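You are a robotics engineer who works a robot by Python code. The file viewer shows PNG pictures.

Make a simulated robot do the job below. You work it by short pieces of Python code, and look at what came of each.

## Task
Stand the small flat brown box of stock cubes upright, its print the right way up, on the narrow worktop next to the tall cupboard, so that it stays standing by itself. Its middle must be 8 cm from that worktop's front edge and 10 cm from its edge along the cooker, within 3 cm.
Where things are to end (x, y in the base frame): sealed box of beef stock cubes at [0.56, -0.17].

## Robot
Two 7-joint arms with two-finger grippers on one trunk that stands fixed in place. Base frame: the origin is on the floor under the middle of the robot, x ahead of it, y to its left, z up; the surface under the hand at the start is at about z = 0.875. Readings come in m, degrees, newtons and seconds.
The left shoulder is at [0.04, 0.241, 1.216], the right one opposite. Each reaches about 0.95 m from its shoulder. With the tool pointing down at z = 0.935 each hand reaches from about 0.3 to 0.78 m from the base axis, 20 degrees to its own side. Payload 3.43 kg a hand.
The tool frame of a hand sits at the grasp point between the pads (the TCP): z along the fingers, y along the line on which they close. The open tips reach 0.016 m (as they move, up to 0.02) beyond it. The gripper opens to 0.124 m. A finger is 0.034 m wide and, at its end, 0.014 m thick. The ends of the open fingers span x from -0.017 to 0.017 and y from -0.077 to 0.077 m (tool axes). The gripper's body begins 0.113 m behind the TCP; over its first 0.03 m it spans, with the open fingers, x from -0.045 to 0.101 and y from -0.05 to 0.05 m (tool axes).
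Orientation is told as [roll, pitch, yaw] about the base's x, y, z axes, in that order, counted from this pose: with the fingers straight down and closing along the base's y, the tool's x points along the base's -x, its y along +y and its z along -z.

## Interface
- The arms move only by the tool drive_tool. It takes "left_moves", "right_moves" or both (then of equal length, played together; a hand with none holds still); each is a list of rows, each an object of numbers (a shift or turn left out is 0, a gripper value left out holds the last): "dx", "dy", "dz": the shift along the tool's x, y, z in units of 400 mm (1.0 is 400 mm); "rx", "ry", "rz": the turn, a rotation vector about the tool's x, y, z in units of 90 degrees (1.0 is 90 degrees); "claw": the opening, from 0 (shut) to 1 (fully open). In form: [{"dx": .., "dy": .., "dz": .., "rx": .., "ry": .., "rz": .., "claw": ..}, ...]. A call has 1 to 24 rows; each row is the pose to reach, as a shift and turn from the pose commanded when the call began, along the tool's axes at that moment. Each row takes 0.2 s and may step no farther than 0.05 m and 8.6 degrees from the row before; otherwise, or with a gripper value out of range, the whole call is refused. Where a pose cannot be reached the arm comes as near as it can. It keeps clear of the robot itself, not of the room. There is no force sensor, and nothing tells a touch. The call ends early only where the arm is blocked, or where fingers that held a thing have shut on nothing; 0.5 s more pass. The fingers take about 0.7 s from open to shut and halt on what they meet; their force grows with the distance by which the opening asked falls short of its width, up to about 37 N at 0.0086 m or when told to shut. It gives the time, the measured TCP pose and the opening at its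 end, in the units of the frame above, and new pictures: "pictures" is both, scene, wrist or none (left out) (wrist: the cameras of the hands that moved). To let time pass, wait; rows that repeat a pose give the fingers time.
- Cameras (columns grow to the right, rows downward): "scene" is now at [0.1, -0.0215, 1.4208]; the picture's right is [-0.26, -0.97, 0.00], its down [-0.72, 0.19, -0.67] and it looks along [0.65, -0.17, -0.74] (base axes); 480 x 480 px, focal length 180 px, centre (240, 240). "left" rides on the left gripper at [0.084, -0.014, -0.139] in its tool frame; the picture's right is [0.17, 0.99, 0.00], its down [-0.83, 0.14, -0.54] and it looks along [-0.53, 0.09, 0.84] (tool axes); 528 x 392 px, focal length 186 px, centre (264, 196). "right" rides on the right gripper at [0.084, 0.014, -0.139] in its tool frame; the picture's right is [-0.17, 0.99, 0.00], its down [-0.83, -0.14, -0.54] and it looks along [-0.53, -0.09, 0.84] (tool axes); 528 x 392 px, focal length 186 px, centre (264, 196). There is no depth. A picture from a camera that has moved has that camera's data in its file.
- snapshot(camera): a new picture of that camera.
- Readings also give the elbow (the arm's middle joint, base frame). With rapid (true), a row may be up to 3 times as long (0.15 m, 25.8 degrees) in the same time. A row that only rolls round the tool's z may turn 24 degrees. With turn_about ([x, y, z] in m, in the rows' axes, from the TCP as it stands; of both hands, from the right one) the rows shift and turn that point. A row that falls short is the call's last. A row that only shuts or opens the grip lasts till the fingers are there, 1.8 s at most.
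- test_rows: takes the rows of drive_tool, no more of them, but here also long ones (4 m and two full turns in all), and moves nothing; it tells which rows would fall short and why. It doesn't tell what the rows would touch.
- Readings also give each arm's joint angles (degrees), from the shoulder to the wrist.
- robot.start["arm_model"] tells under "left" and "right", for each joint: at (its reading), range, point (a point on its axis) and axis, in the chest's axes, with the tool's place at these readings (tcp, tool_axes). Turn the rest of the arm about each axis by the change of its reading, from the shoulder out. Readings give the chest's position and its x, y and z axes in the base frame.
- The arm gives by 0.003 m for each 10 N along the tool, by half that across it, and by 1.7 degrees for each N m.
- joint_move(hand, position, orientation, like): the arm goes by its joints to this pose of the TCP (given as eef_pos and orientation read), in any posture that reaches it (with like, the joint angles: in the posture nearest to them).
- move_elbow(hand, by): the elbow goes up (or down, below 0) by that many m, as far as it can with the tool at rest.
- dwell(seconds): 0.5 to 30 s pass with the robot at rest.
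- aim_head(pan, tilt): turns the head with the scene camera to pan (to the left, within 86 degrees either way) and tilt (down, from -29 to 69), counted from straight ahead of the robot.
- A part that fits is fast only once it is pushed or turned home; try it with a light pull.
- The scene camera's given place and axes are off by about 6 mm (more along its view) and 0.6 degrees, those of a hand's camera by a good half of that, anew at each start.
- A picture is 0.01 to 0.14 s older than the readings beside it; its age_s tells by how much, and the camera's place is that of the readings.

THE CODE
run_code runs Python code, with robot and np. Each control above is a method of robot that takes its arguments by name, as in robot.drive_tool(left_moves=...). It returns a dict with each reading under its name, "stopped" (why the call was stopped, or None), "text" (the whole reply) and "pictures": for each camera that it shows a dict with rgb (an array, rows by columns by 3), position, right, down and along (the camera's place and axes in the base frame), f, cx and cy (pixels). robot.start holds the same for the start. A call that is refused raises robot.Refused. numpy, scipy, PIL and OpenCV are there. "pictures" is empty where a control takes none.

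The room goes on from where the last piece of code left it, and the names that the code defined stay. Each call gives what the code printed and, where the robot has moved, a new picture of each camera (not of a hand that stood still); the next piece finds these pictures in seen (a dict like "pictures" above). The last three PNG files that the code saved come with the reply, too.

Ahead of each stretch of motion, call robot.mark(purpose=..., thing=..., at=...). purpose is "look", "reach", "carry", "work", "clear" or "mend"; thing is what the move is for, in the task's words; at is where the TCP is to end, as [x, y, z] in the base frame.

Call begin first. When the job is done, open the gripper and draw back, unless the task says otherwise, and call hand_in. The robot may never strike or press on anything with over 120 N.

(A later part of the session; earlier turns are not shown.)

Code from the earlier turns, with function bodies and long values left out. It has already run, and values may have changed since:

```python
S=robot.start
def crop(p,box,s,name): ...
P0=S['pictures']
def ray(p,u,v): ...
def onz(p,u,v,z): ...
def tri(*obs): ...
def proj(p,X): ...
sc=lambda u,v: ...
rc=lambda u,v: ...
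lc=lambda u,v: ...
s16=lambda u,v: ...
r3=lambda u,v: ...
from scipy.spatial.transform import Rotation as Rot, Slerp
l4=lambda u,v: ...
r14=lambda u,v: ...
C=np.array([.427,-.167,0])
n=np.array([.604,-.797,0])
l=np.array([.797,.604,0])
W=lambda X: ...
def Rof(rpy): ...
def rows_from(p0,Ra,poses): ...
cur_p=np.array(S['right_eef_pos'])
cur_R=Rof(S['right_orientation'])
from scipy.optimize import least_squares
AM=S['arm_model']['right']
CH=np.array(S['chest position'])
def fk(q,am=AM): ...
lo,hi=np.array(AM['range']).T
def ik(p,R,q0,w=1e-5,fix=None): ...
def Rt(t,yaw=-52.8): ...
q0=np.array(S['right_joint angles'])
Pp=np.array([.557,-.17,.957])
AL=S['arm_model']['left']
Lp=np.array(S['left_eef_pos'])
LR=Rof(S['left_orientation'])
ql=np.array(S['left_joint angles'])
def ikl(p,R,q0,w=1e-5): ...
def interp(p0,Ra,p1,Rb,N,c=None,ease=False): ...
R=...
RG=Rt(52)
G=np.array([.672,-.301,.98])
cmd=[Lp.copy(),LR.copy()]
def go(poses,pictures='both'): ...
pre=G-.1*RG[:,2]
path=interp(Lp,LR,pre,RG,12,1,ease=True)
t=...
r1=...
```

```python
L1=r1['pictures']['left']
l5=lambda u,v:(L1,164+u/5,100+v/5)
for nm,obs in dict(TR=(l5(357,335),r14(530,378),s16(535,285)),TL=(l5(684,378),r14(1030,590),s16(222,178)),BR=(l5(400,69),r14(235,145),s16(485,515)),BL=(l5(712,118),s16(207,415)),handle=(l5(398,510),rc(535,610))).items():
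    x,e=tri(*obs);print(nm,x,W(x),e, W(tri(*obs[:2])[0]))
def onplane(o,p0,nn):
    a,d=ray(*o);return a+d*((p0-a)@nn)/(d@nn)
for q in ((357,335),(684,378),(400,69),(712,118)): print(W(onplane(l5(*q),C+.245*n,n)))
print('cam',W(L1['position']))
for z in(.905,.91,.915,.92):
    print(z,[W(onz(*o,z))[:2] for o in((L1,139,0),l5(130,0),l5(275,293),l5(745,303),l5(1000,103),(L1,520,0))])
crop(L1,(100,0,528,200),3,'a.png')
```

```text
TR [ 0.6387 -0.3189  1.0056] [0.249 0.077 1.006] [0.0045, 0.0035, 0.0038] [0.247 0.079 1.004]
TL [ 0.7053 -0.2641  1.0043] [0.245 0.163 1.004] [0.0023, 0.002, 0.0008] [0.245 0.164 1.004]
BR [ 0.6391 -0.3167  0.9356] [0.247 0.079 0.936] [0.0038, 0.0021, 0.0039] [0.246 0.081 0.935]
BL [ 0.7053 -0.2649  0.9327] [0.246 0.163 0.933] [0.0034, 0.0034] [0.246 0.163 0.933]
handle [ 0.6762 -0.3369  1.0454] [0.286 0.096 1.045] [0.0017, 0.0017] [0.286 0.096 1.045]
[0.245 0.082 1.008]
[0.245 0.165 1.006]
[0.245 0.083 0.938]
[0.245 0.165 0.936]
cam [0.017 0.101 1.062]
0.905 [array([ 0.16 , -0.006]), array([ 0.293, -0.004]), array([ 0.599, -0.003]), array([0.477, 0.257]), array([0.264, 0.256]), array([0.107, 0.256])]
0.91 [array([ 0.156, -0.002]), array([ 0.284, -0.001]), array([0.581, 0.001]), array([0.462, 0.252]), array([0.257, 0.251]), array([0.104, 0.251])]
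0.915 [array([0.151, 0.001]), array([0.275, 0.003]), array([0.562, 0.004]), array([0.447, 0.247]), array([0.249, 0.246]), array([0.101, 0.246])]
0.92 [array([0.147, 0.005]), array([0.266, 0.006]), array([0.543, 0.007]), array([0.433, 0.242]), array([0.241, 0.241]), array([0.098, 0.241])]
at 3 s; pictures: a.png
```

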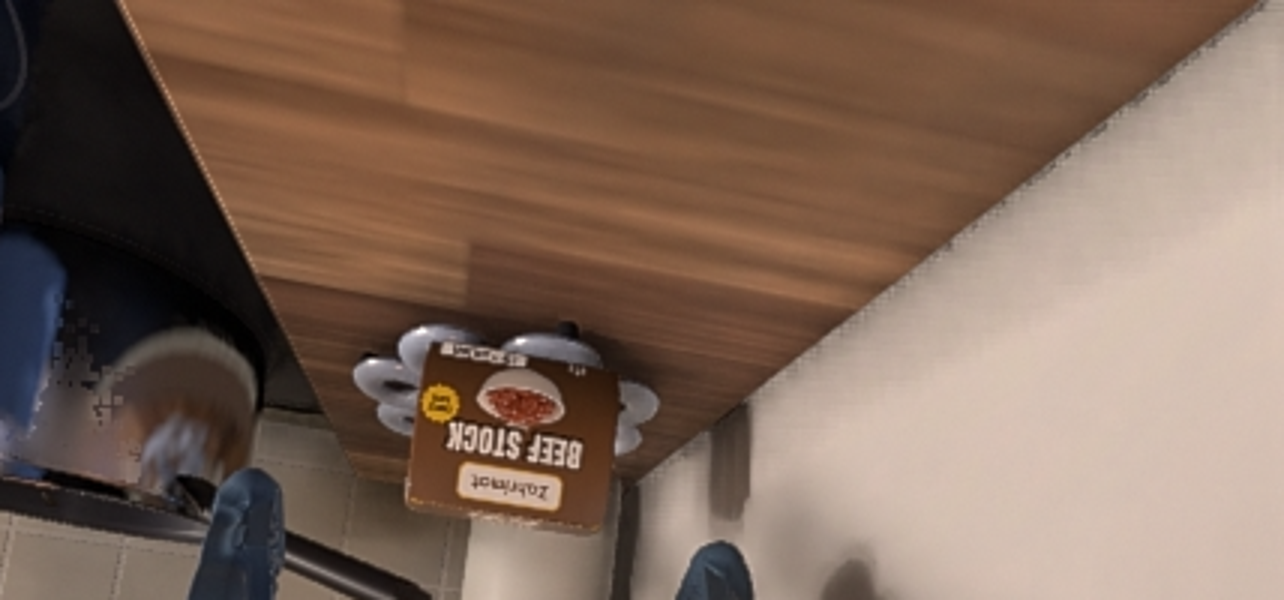

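```python
l3=lambda u,v:(L1,100+u/3,v/3)
for obs in ((l3(465,307),rc(375,290)),(l3(468,242),rc(460,188)),(l3(262,277),rc(160,208))):
    x,e=tri(*obs);print(W(x),e)
B=lambda a,b,z:C+a*n+b*l+np.array([0,0,z])
G=B(.2555,.123,.977)
robot.mark(purpose='reach',thing='box of stock cubes',at=G.tolist())
p0=cmd[0].copy()
r2=go([(p0+(G-p0)*s,RG,c) for s,c in((.22,1),(.5,.97),(.76,.93),(.93,.9),(1,.87))]+[(G,RG,.63)])
crop(r2['pictures']['left'],(164,100,364,280),5,'a.png')
crop(r2['pictures']['scene'],(190,140,350,300),6,'b.png')
R2=robot.snapshot(camera='right')['pictures']['right'];crop(R2,(330,90,528,260),5,'c.png')
```

```text
[0.244 0.093 0.919] [0.0018, 0.0018]
[0.204 0.092 0.919] [0.0019, 0.0019]
[0.25  0.005 0.917] [0.0028, 0.0028]
time: 5.1
left_eef_pos: [0.6805, -0.2982, 0.9791]
left_orientation: [0.2, -51.9, -53.0]
left_opening: 0.0907
left_joint angles: [82.4, -11.3, -93.5, 52.2, -120.6, 39.0, -169.9]
left_elbow: [0.3902, 0.1385, 1.1689]
right_eef_pos: [0.441, -0.5021, 1.1452]
right_orientation: [0.0, 0.0, -20.4]
right_opening: 0.1239
right_joint angles: [97.0, -12.3, 70.3, 97.4, 24.5, 141.9, 56.9]
right_elbow: [0.3995, -0.1938, 1.2688]
left joints allow a turn about the tool's z of: [10.0, -360.0]
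chest position: [-0.0001, -0.0009, 1.2156]
chest axes: [[1.0, 0.0, 0.0], [0.0, 1.0, 0.0], [0.0, 0.0, 1.0]]
head pan, tilt: [-15.1, 47.9]
at 5 s; pictures: scene, left, a.png, b.png, c.png
```

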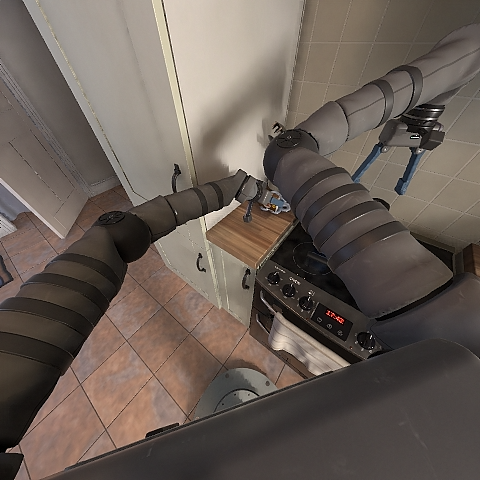

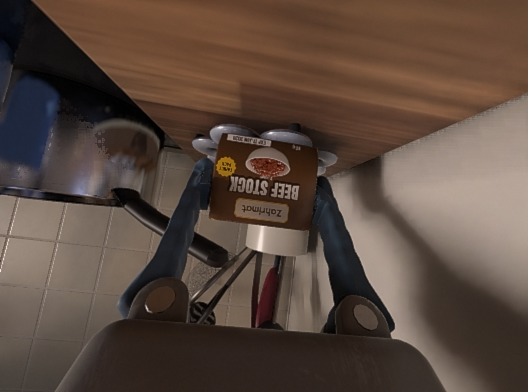

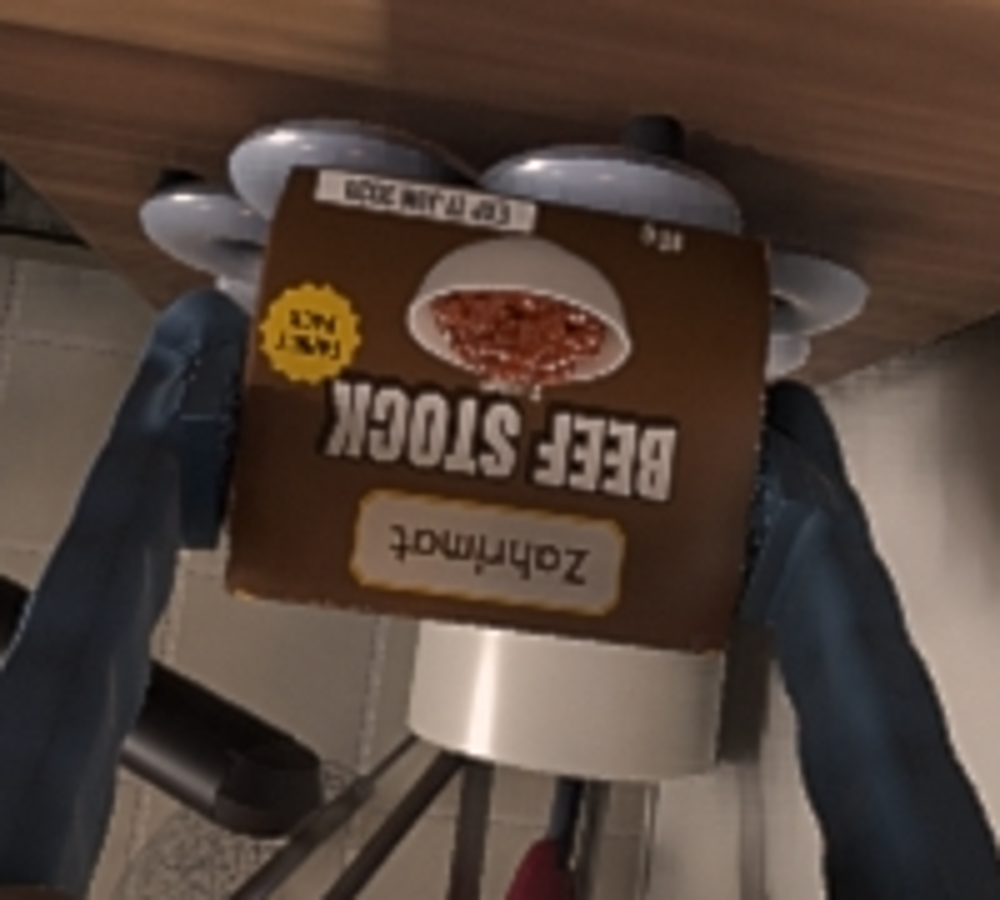

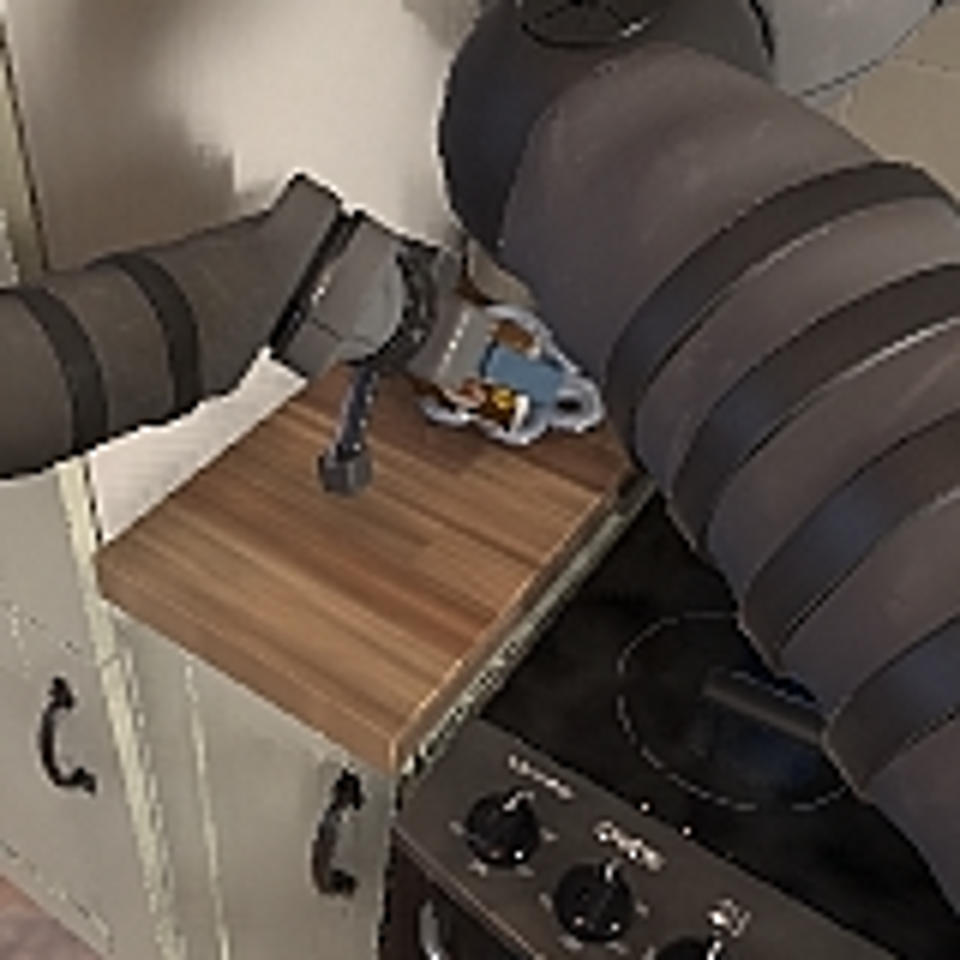

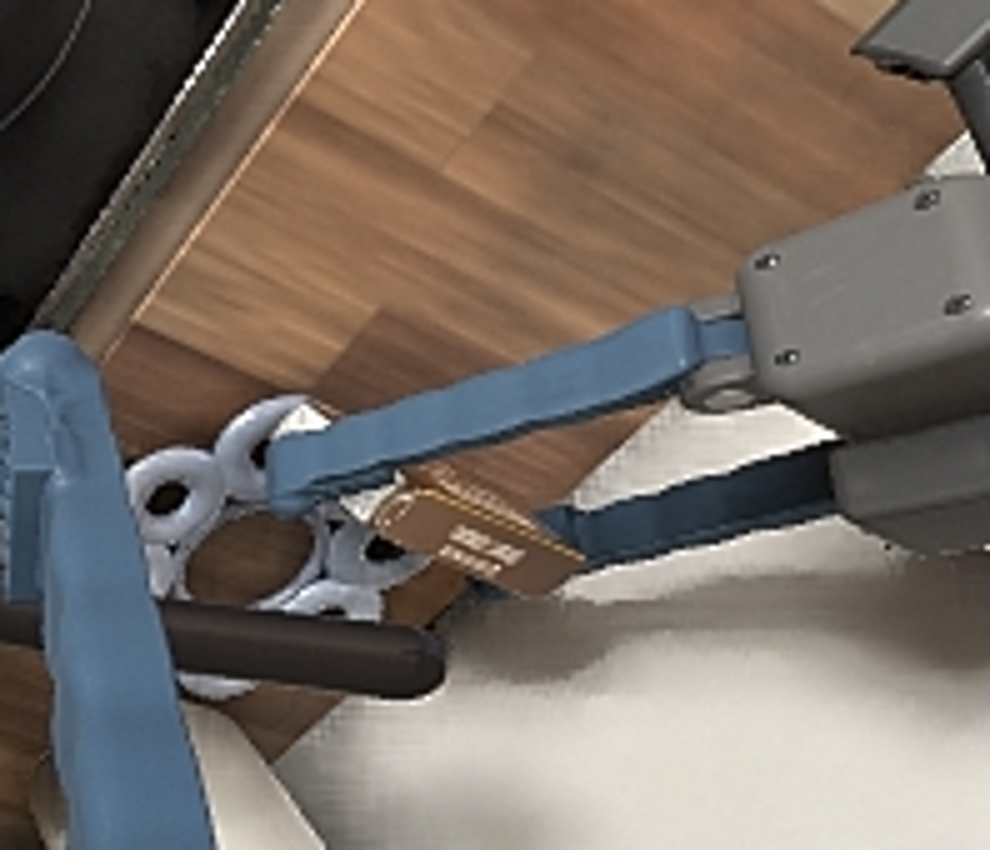

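```python
s=robot.snapshot(camera='left');print(s['text'])
L2=s['pictures']['left']
m5=lambda u,v:(L2,164+u/5,100+v/5)
for nm,obs in dict(TR=(l5(357,335),m5(226,590)),TL=(l5(684,378),m5(727,652)),BR=(l5(400,69),m5(293,166)),BL=(l5(712,118),m5(768,241)),plank=(l3(465,307),m5(383,80)),foot=(l5(626,35),m5(655,115))).items():
    x,e=tri(*obs);print(nm,W(x),e)
for q in ((226,590),(727,652),(293,166),(768,241)): print(W(onplane(m5(*q),C+.246*n,n)))
crop(L2,(164,100,364,280),5,'a.png')
crop(L2,(0,0,528,200),2,'b.png')
```

```text
taken
TR [0.247 0.082 1.007] [0.0, 0.0]
TL [0.244 0.163 1.006] [0.0012, 0.0012]
BR [0.241 0.083 0.94 ] [0.0002, 0.0002]
BL [0.247 0.164 0.936] [0.0012, 0.0012]
plank [0.238 0.095 0.924] [0.0002, 0.0002]
foot [0.231 0.137 0.926] [0.0003, 0.0003]
[0.246 0.082 1.007]
[0.246 0.163 1.007]
[0.246 0.082 0.937]
[0.246 0.163 0.937]
at 5 s; pictures: a.png, b.png
```

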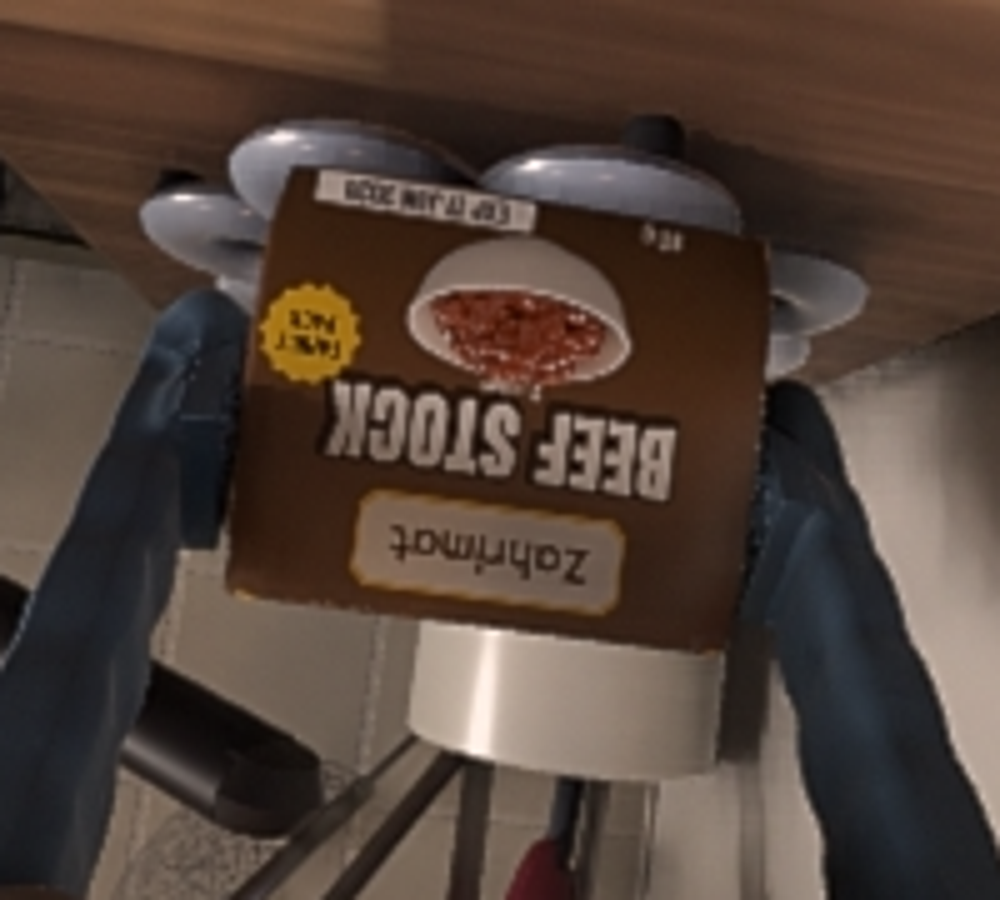

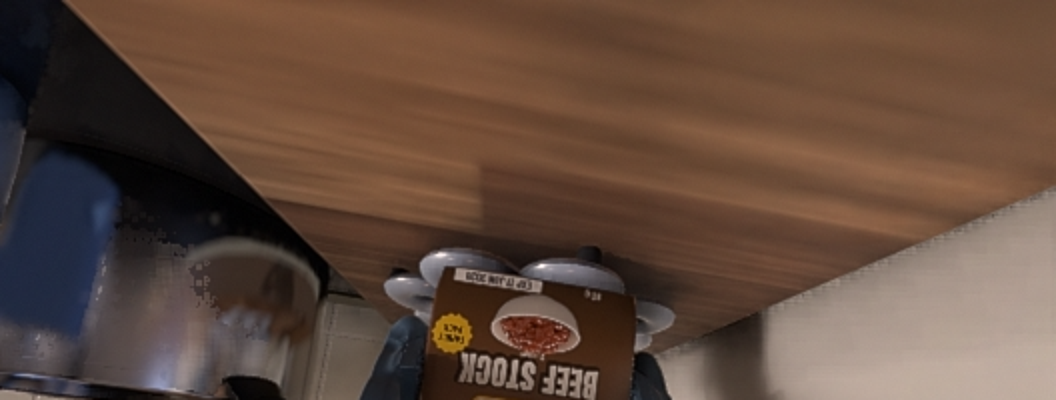

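```python
from scipy.ndimage import map_coordinates,gaussian_filter
def ortho(p,z,nr,lr,res=.001):
    a=np.arange(*nr,res);b=np.arange(*lr,res)
    A,Bb=np.meshgrid(a,b,indexing='ij')
    X=C+A[...,None]*n+Bb[...,None]*l+np.array([0,0,z])
    uv=proj(p,X.reshape(-1,3))
    im=np.stack([map_coordinates(p['rgb'][...,c].astype(float),[uv[:,1]-.5,uv[:,0]-.5],order=1,cval=np.nan) for c in range(3)],-1)
    return im.reshape(len(a),len(b),3)
def edge(p,z,nr,lr):
    im=ortho(p,z,nr,lr,.0005);g=np.nanmean(im.sum(-1),0);d=np.abs(np.diff(gaussian_filter(g,1.5)));return round(lr[0]+.0005*(np.nanargmax(d)+.5),4)
print(W(L1['position']),W(L2['position']))
for z in (.912,.915,.918,.921,.924):
    print(z,[edge(p,z,(.2,.24),(.21,.28)) for p in(L1,L2,P0['left'],P0['right'],P0['scene'])],[edge(p,z,(.2,.24),(-.02,.03)) for p in(L1,L2)])
```

```text
[0.017 0.101 1.062] [0.096 0.109 0.999]
0.912 [np.float64(0.2492), np.float64(0.2572), np.float64(0.2458), np.float64(0.2438), np.float64(0.2422)] [np.float64(-0.0008), np.float64(-0.0058)]
0.915 [np.float64(0.2462), np.float64(0.2522), np.float64(0.2438), np.float64(0.2398), np.float64(0.2398)] [np.float64(0.0013), np.float64(-0.0018)]
0.918 [np.float64(0.2432), np.float64(0.2468), np.float64(0.2422), np.float64(0.2362), np.float64(0.2378)] [np.float64(0.0032), np.float64(0.0022)]
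0.921 [np.float64(0.2402), np.float64(0.2418), np.float64(0.2402), np.float64(0.2322), np.float64(0.2352)] [np.float64(0.0053), np.float64(0.0058)]
0.924 [np.float64(0.2372), np.float64(0.2368), np.float64(0.2382), np.float64(0.2282), np.float64(0.2328)] [np.float64(0.0072), np.float64(0.0098)]
at 5 s; pictures: none, as the robot has not moved
```

```python
T=np.array([.558,-.168,.962]);w=W(T);print(w)
robot.mark(purpose='carry',thing='box of stock cubes',at=T.tolist())
pts=[B(.254,.123,.986),B(.241,.122,.996),B(.213,.119,1.0),B(.177,.115,1.0),B(.14,.11,.997),B(.108,.106,.99),B(.087,.104,.98),T+[0,0,.007]]
r3=go([(p,RG,None) for p in pts])
L3=robot.snapshot(camera='left')['pictures']['left']
crop(L3,(164,100,364,280),5,'a.png')
crop(r3['pictures']['scene'],(190,140,350,300),6,'b.png')
R3=robot.snapshot(camera='right')['pictures']['right'];crop(R3,(330,0,528,220),4,'c.png')
```

```text
[0.08  0.104 0.962]
time: 7.2
left_eef_pos: [0.5585, -0.1679, 0.9689]
left_orientation: [0.1, -51.9, -53.0]
left_opening: 0.0907
left_joint angles: [83.0, 16.2, -97.1, 102.7, -152.3, 51.1, -139.1]
left_elbow: [0.3972, 0.3111, 1.1653]
right_eef_pos: [0.4409, -0.5021, 1.1451]
right_orientation: [0.0, 0.0, -20.4]
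right_opening: 0.1239
right_joint angles: [97.0, -12.3, 70.3, 97.4, 24.5, 141.9, 56.9]
right_elbow: [0.3995, -0.1938, 1.2688]
left joints allow a turn about the tool's z of: [90.0, -350.0]
chest position: [-0.0001, -0.0009, 1.2156]
chest axes: [[1.0, 0.0, 0.0], [0.0, 1.0, 0.0], [0.0, 0.0, 1.0]]
head pan, tilt: [-15.1, 47.9]
at 7 s; pictures: scene, left, a.png, b.png, c.png
```

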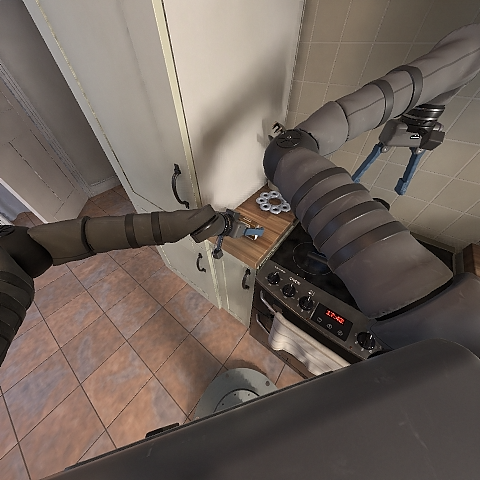

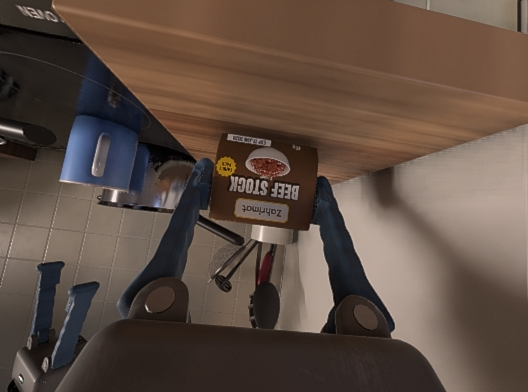

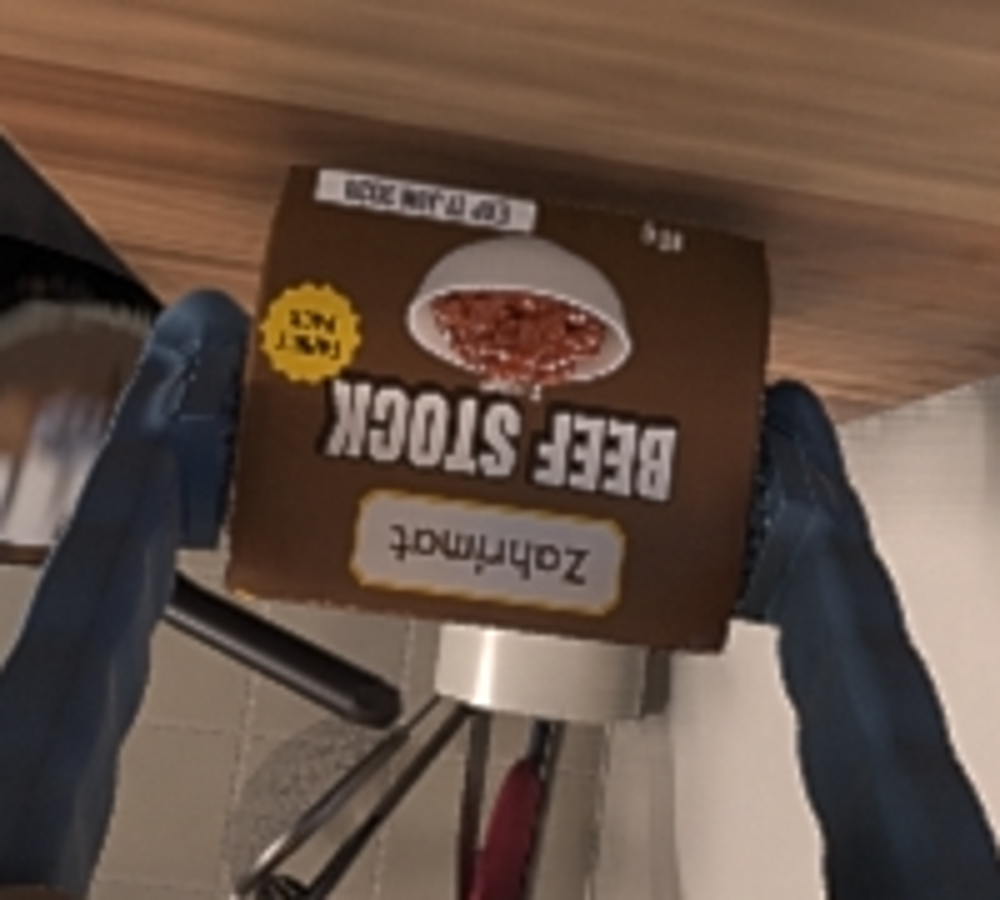

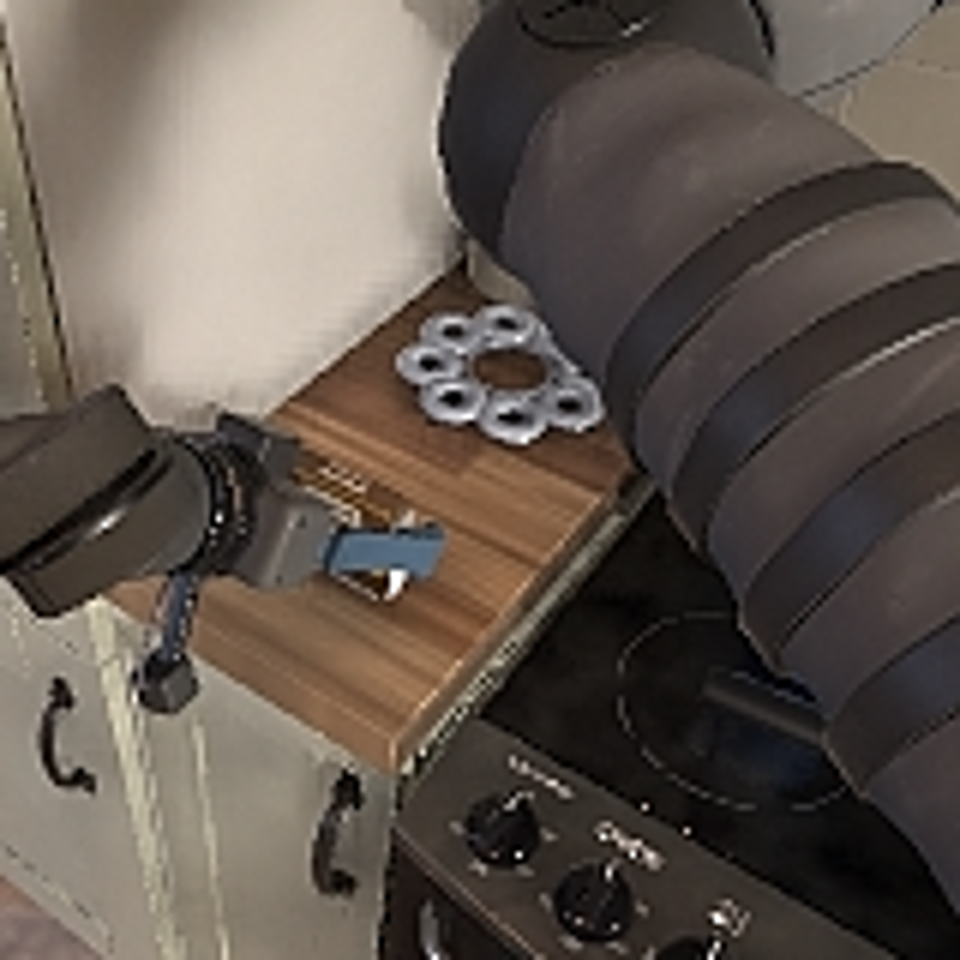

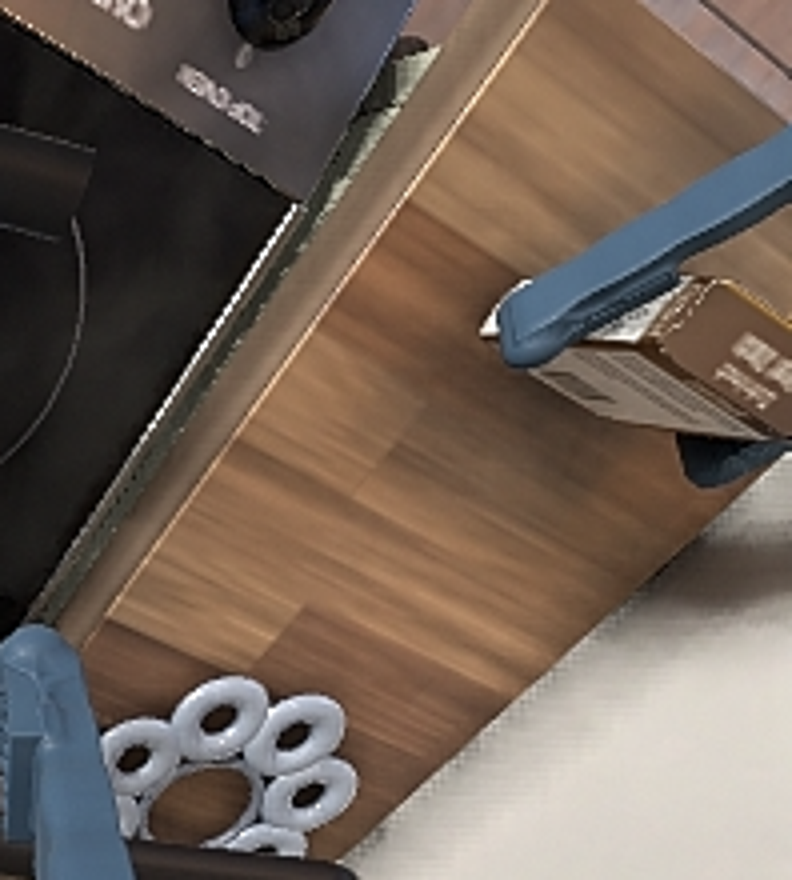

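```python
for z in (.915,.918,.921,.924):
    print(z,[float(edge(p,z,(.11,.14),(.21,.28))) for p in(L1,L3,P0['left'])],[float(edge(p,z,r,(-.02,.03))) for p,r in((L1,(.16,.2)),(L3,(.05,.1)))],W(onz(L3,53,7,z)))
for q in ((226,590),(727,652),(293,166),(768,241)): print(W(onplane((L3,164+q[0]/5,100+q[1]/5),C+(W(np.array(r3['left_eef_pos']))[0]-.0117)*n,n)))
print(W(tri((L3,53,7),sc(398,738))[0]),W(tri((L3,53,7),r3(622,-22))[0]))
crop(L3,(0,0,528,200),3,'a.png')
```

```text
0.915 [0.2462, 0.2507, 0.2438] [0.0008, -0.0013] [ 0.    -0.     0.915]
0.918 [0.2432, 0.2448, 0.2418] [0.0032, 0.0022] [-0.003  0.003  0.918]
0.921 [0.2402, 0.2382, 0.2402] [0.0053, 0.0062] [-0.006  0.007  0.921]
0.924 [0.2372, 0.2322, 0.2382] [0.0072, 0.0098] [-0.009  0.011  0.924]
[0.068 0.064 0.997]
[0.068 0.144 0.997]
[0.068 0.064 0.929]
[0.068 0.144 0.928]
Traceback (most recent call last):
  File "code13", line 5, in <module>
    print(W(tri((L3,53,7),sc(398,738))[0]),W(tri((L3,53,7),r3(622,-22))[0]))
                                                           ~~^^^^^^^^^
TypeError: 'dict' object is not callable
at 7 s; pictures: none, as the robot has not moved
```

```python
T=np.array([.557,-.167,.9595])
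robot.mark(purpose='carry',thing='box of stock cubes',at=T.tolist())
r4=go([(T+[0,0,.004],RG,None),(T+[0,0,.001],RG,None),(T,RG,None)])
L4=robot.snapshot(camera='left')['pictures']['left']
crop(L4,(164,100,364,280),5,'a.png')
R4=robot.snapshot(camera='right')['pictures']['right'];crop(R4,(430,40,528,140),8,'c.png')
```

```text
time: 8.1
left_eef_pos: [0.5557, -0.1674, 0.9635]
left_orientation: [0.2, -51.9, -53.0]
left_opening: 0.0907
left_joint angles: [82.2, 16.2, -97.4, 102.8, -153.6, 51.1, -138.5]
left_elbow: [0.3968, 0.311, 1.1619]
right_eef_pos: [0.4409, -0.5018, 1.1453]
right_orientation: [0.0, 0.0, -20.4]
right_opening: 0.1239
right_joint angles: [97.0, -12.3, 70.3, 97.4, 24.5, 141.9, 56.9]
right_elbow: [0.3995, -0.1938, 1.2688]
left joints allow a turn about the tool's z of: [80.0, -340.0]
chest position: [-0.0003, -0.0007, 1.2156]
chest axes: [[1.0, 0.0001, 0.0002], [-0.0001, 1.0, -0.0002], [-0.0002, 0.0002, 1.0]]
head pan, tilt: [-15.1, 47.9]
at 8 s; pictures: scene, left, a.png, c.png
```

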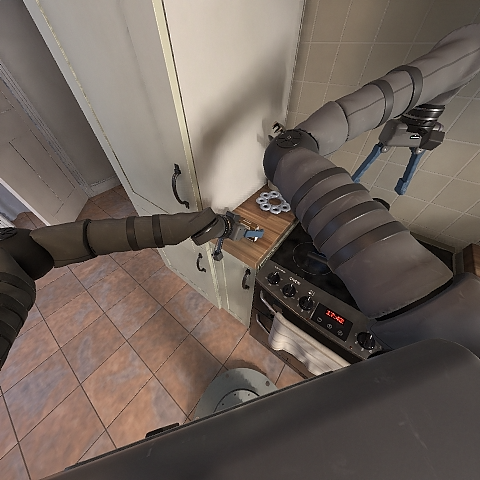

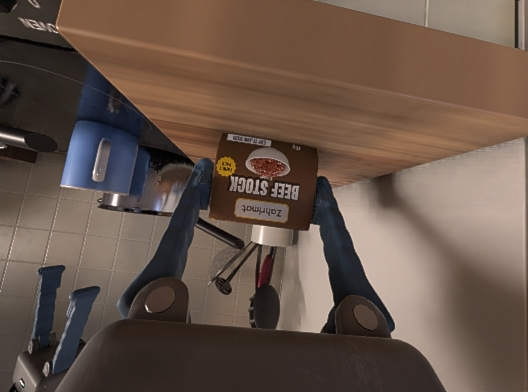

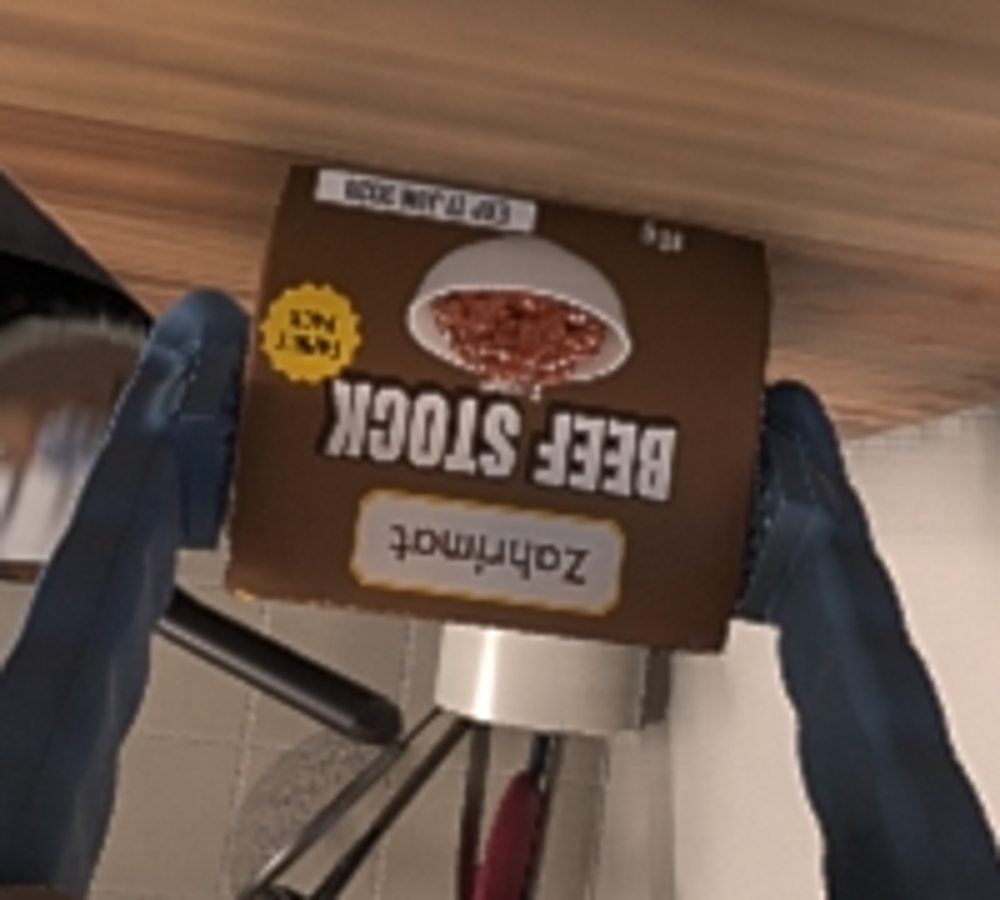

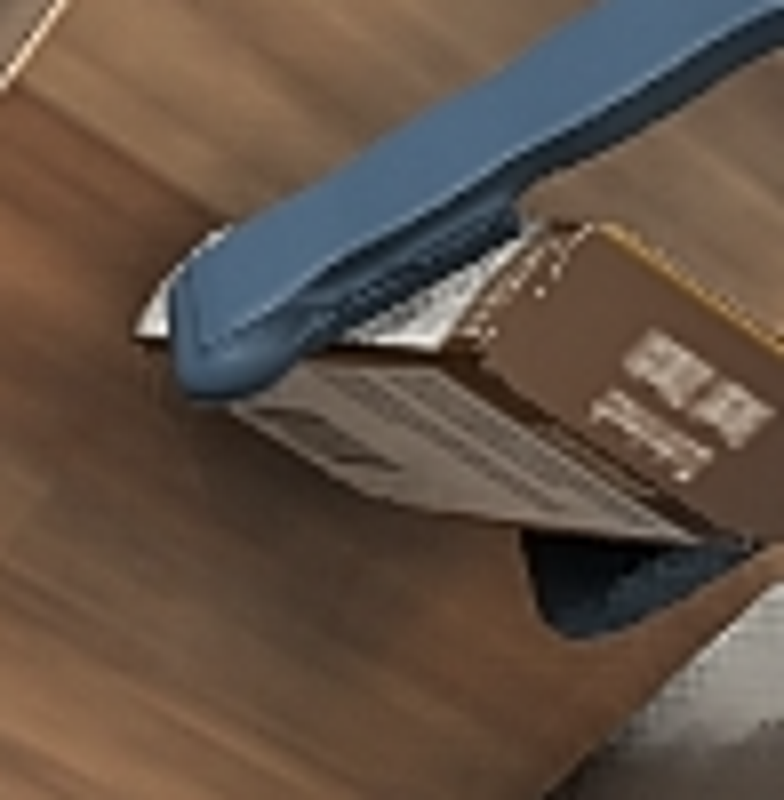

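```python
U=T+[0,0,.003];E=U-.12*RG[:,2]+[0,0,.02]
robot.mark(purpose='clear',thing='box of stock cubes',at=E.tolist())
r5=go([(U,RG,None),(U,RG,1)]+[(U+(E-U)*s,RG,1) for s in(.08,.25,.5,.75,.92,1)])
L5=robot.snapshot(camera='left')['pictures']['left']
crop(L5,(0,0,528,260),3,'a.png')
S5=robot.snapshot(camera='scene')['pictures']['scene'];crop(S5,(190,140,350,300),6,'b.png')
R5=robot.snapshot(camera='right')['pictures']['right'];crop(R5,(0,0,528,392),2,'c.png')
```

```text
time: 10.5
left_eef_pos: [0.4992, -0.0913, 1.0563]
left_orientation: [0.2, -51.9, -53.0]
left_opening: 0.1241
left_joint angles: [92.9, 29.7, -94.5, 123.7, -147.6, 59.2, -137.9]
left_elbow: [0.3715, 0.3928, 1.2293]
right_eef_pos: [0.4409, -0.5021, 1.1452]
right_orientation: [0.0, 0.0, -20.4]
right_opening: 0.1239
right_joint angles: [97.0, -12.3, 70.3, 97.4, 24.5, 141.9, 56.9]
right_elbow: [0.3995, -0.1938, 1.2688]
left joints allow a turn about the tool's z of: [90.0, -350.0]
chest position: [-0.0001, -0.0009, 1.2156]
chest axes: [[1.0, 0.0, 0.0], [0.0, 1.0, 0.0], [0.0, 0.0, 1.0]]
head pan, tilt: [-15.1, 47.9]
at 10 s; pictures: scene, left, a.png, b.png, c.png
```

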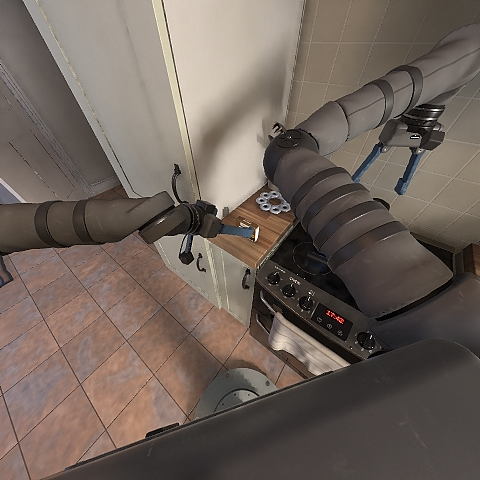

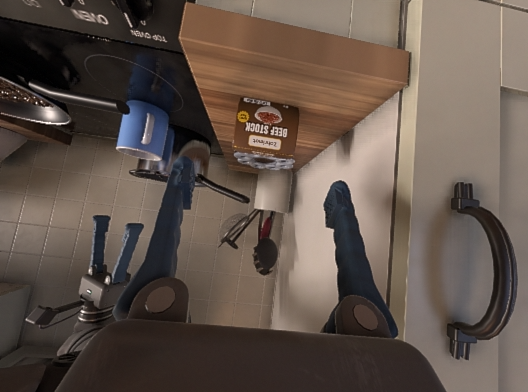

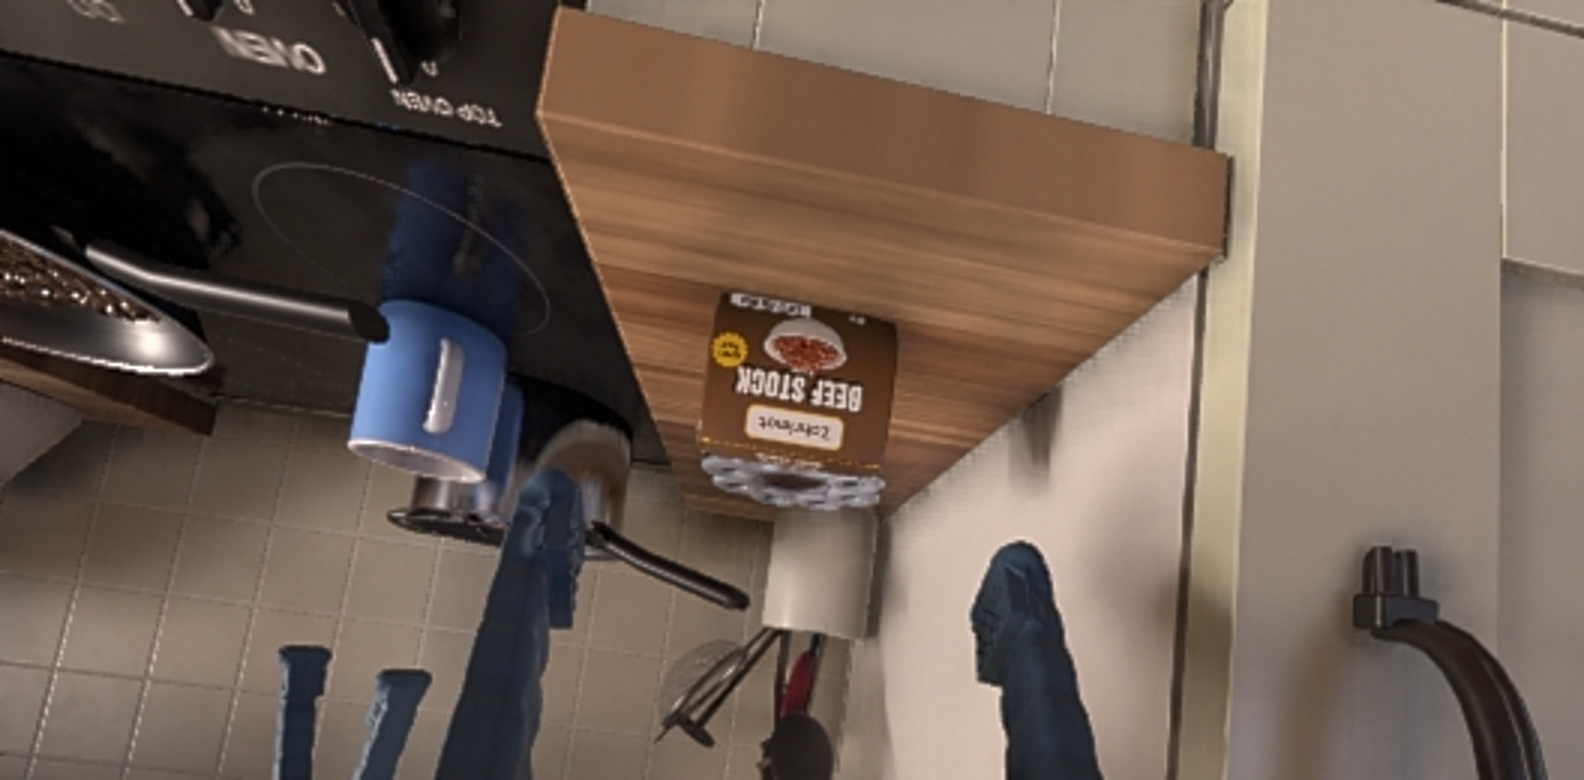

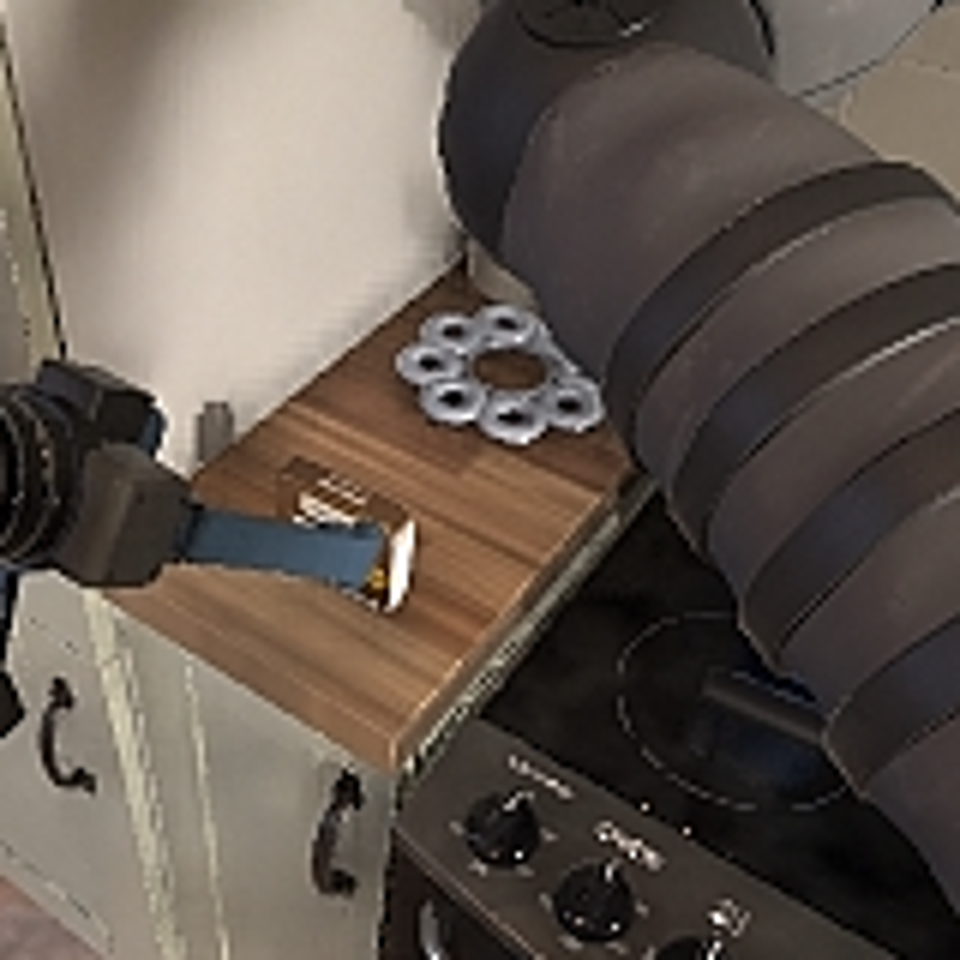

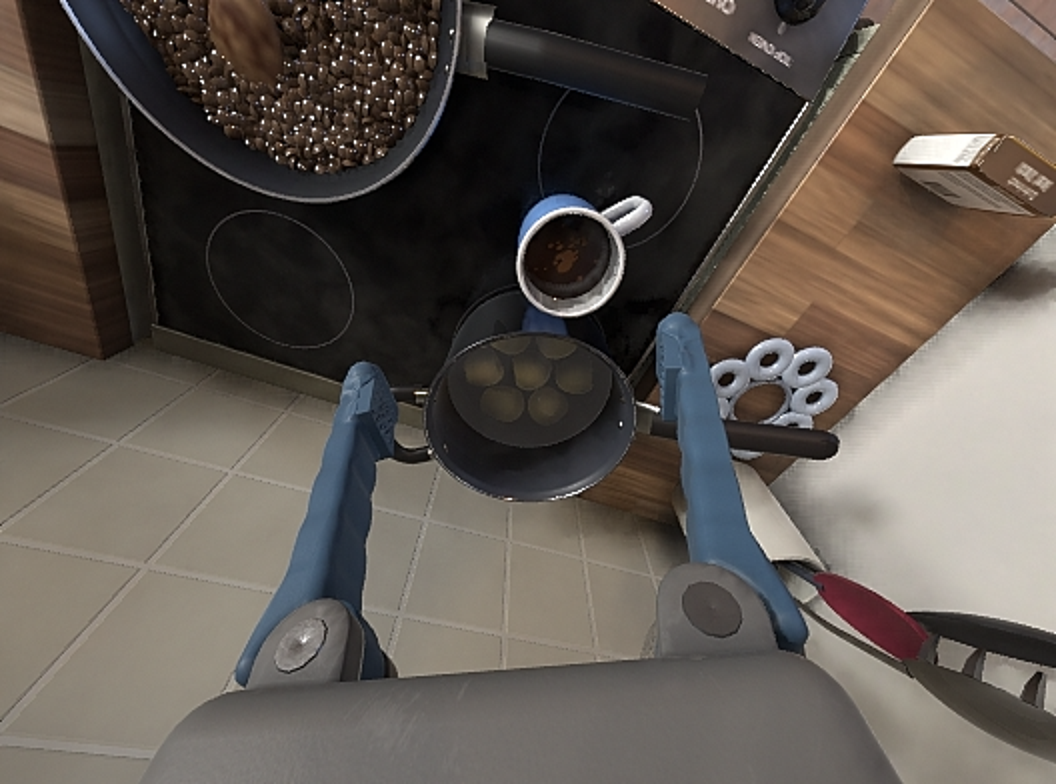

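```python
f=lambda u,v:onz(L5,u/3,v/3,.921)
c0=f(539,112);mid=(f(724,290)+f(897,321))/2+.0105*n
print(mid,(mid-c0)@n,(mid-c0)@l,W(c0),W(f(1224,255)))
```

```text
[ 0.55505028 -0.16506566  0.921     ] 0.08405519433764039 0.09740768634446552 [-0.008  0.006  0.921] [-0.008  0.241  0.921]
at 10 s; pictures: none, as the robot has not moved
```

Request:
hand_in()

```text
Handed in.
```

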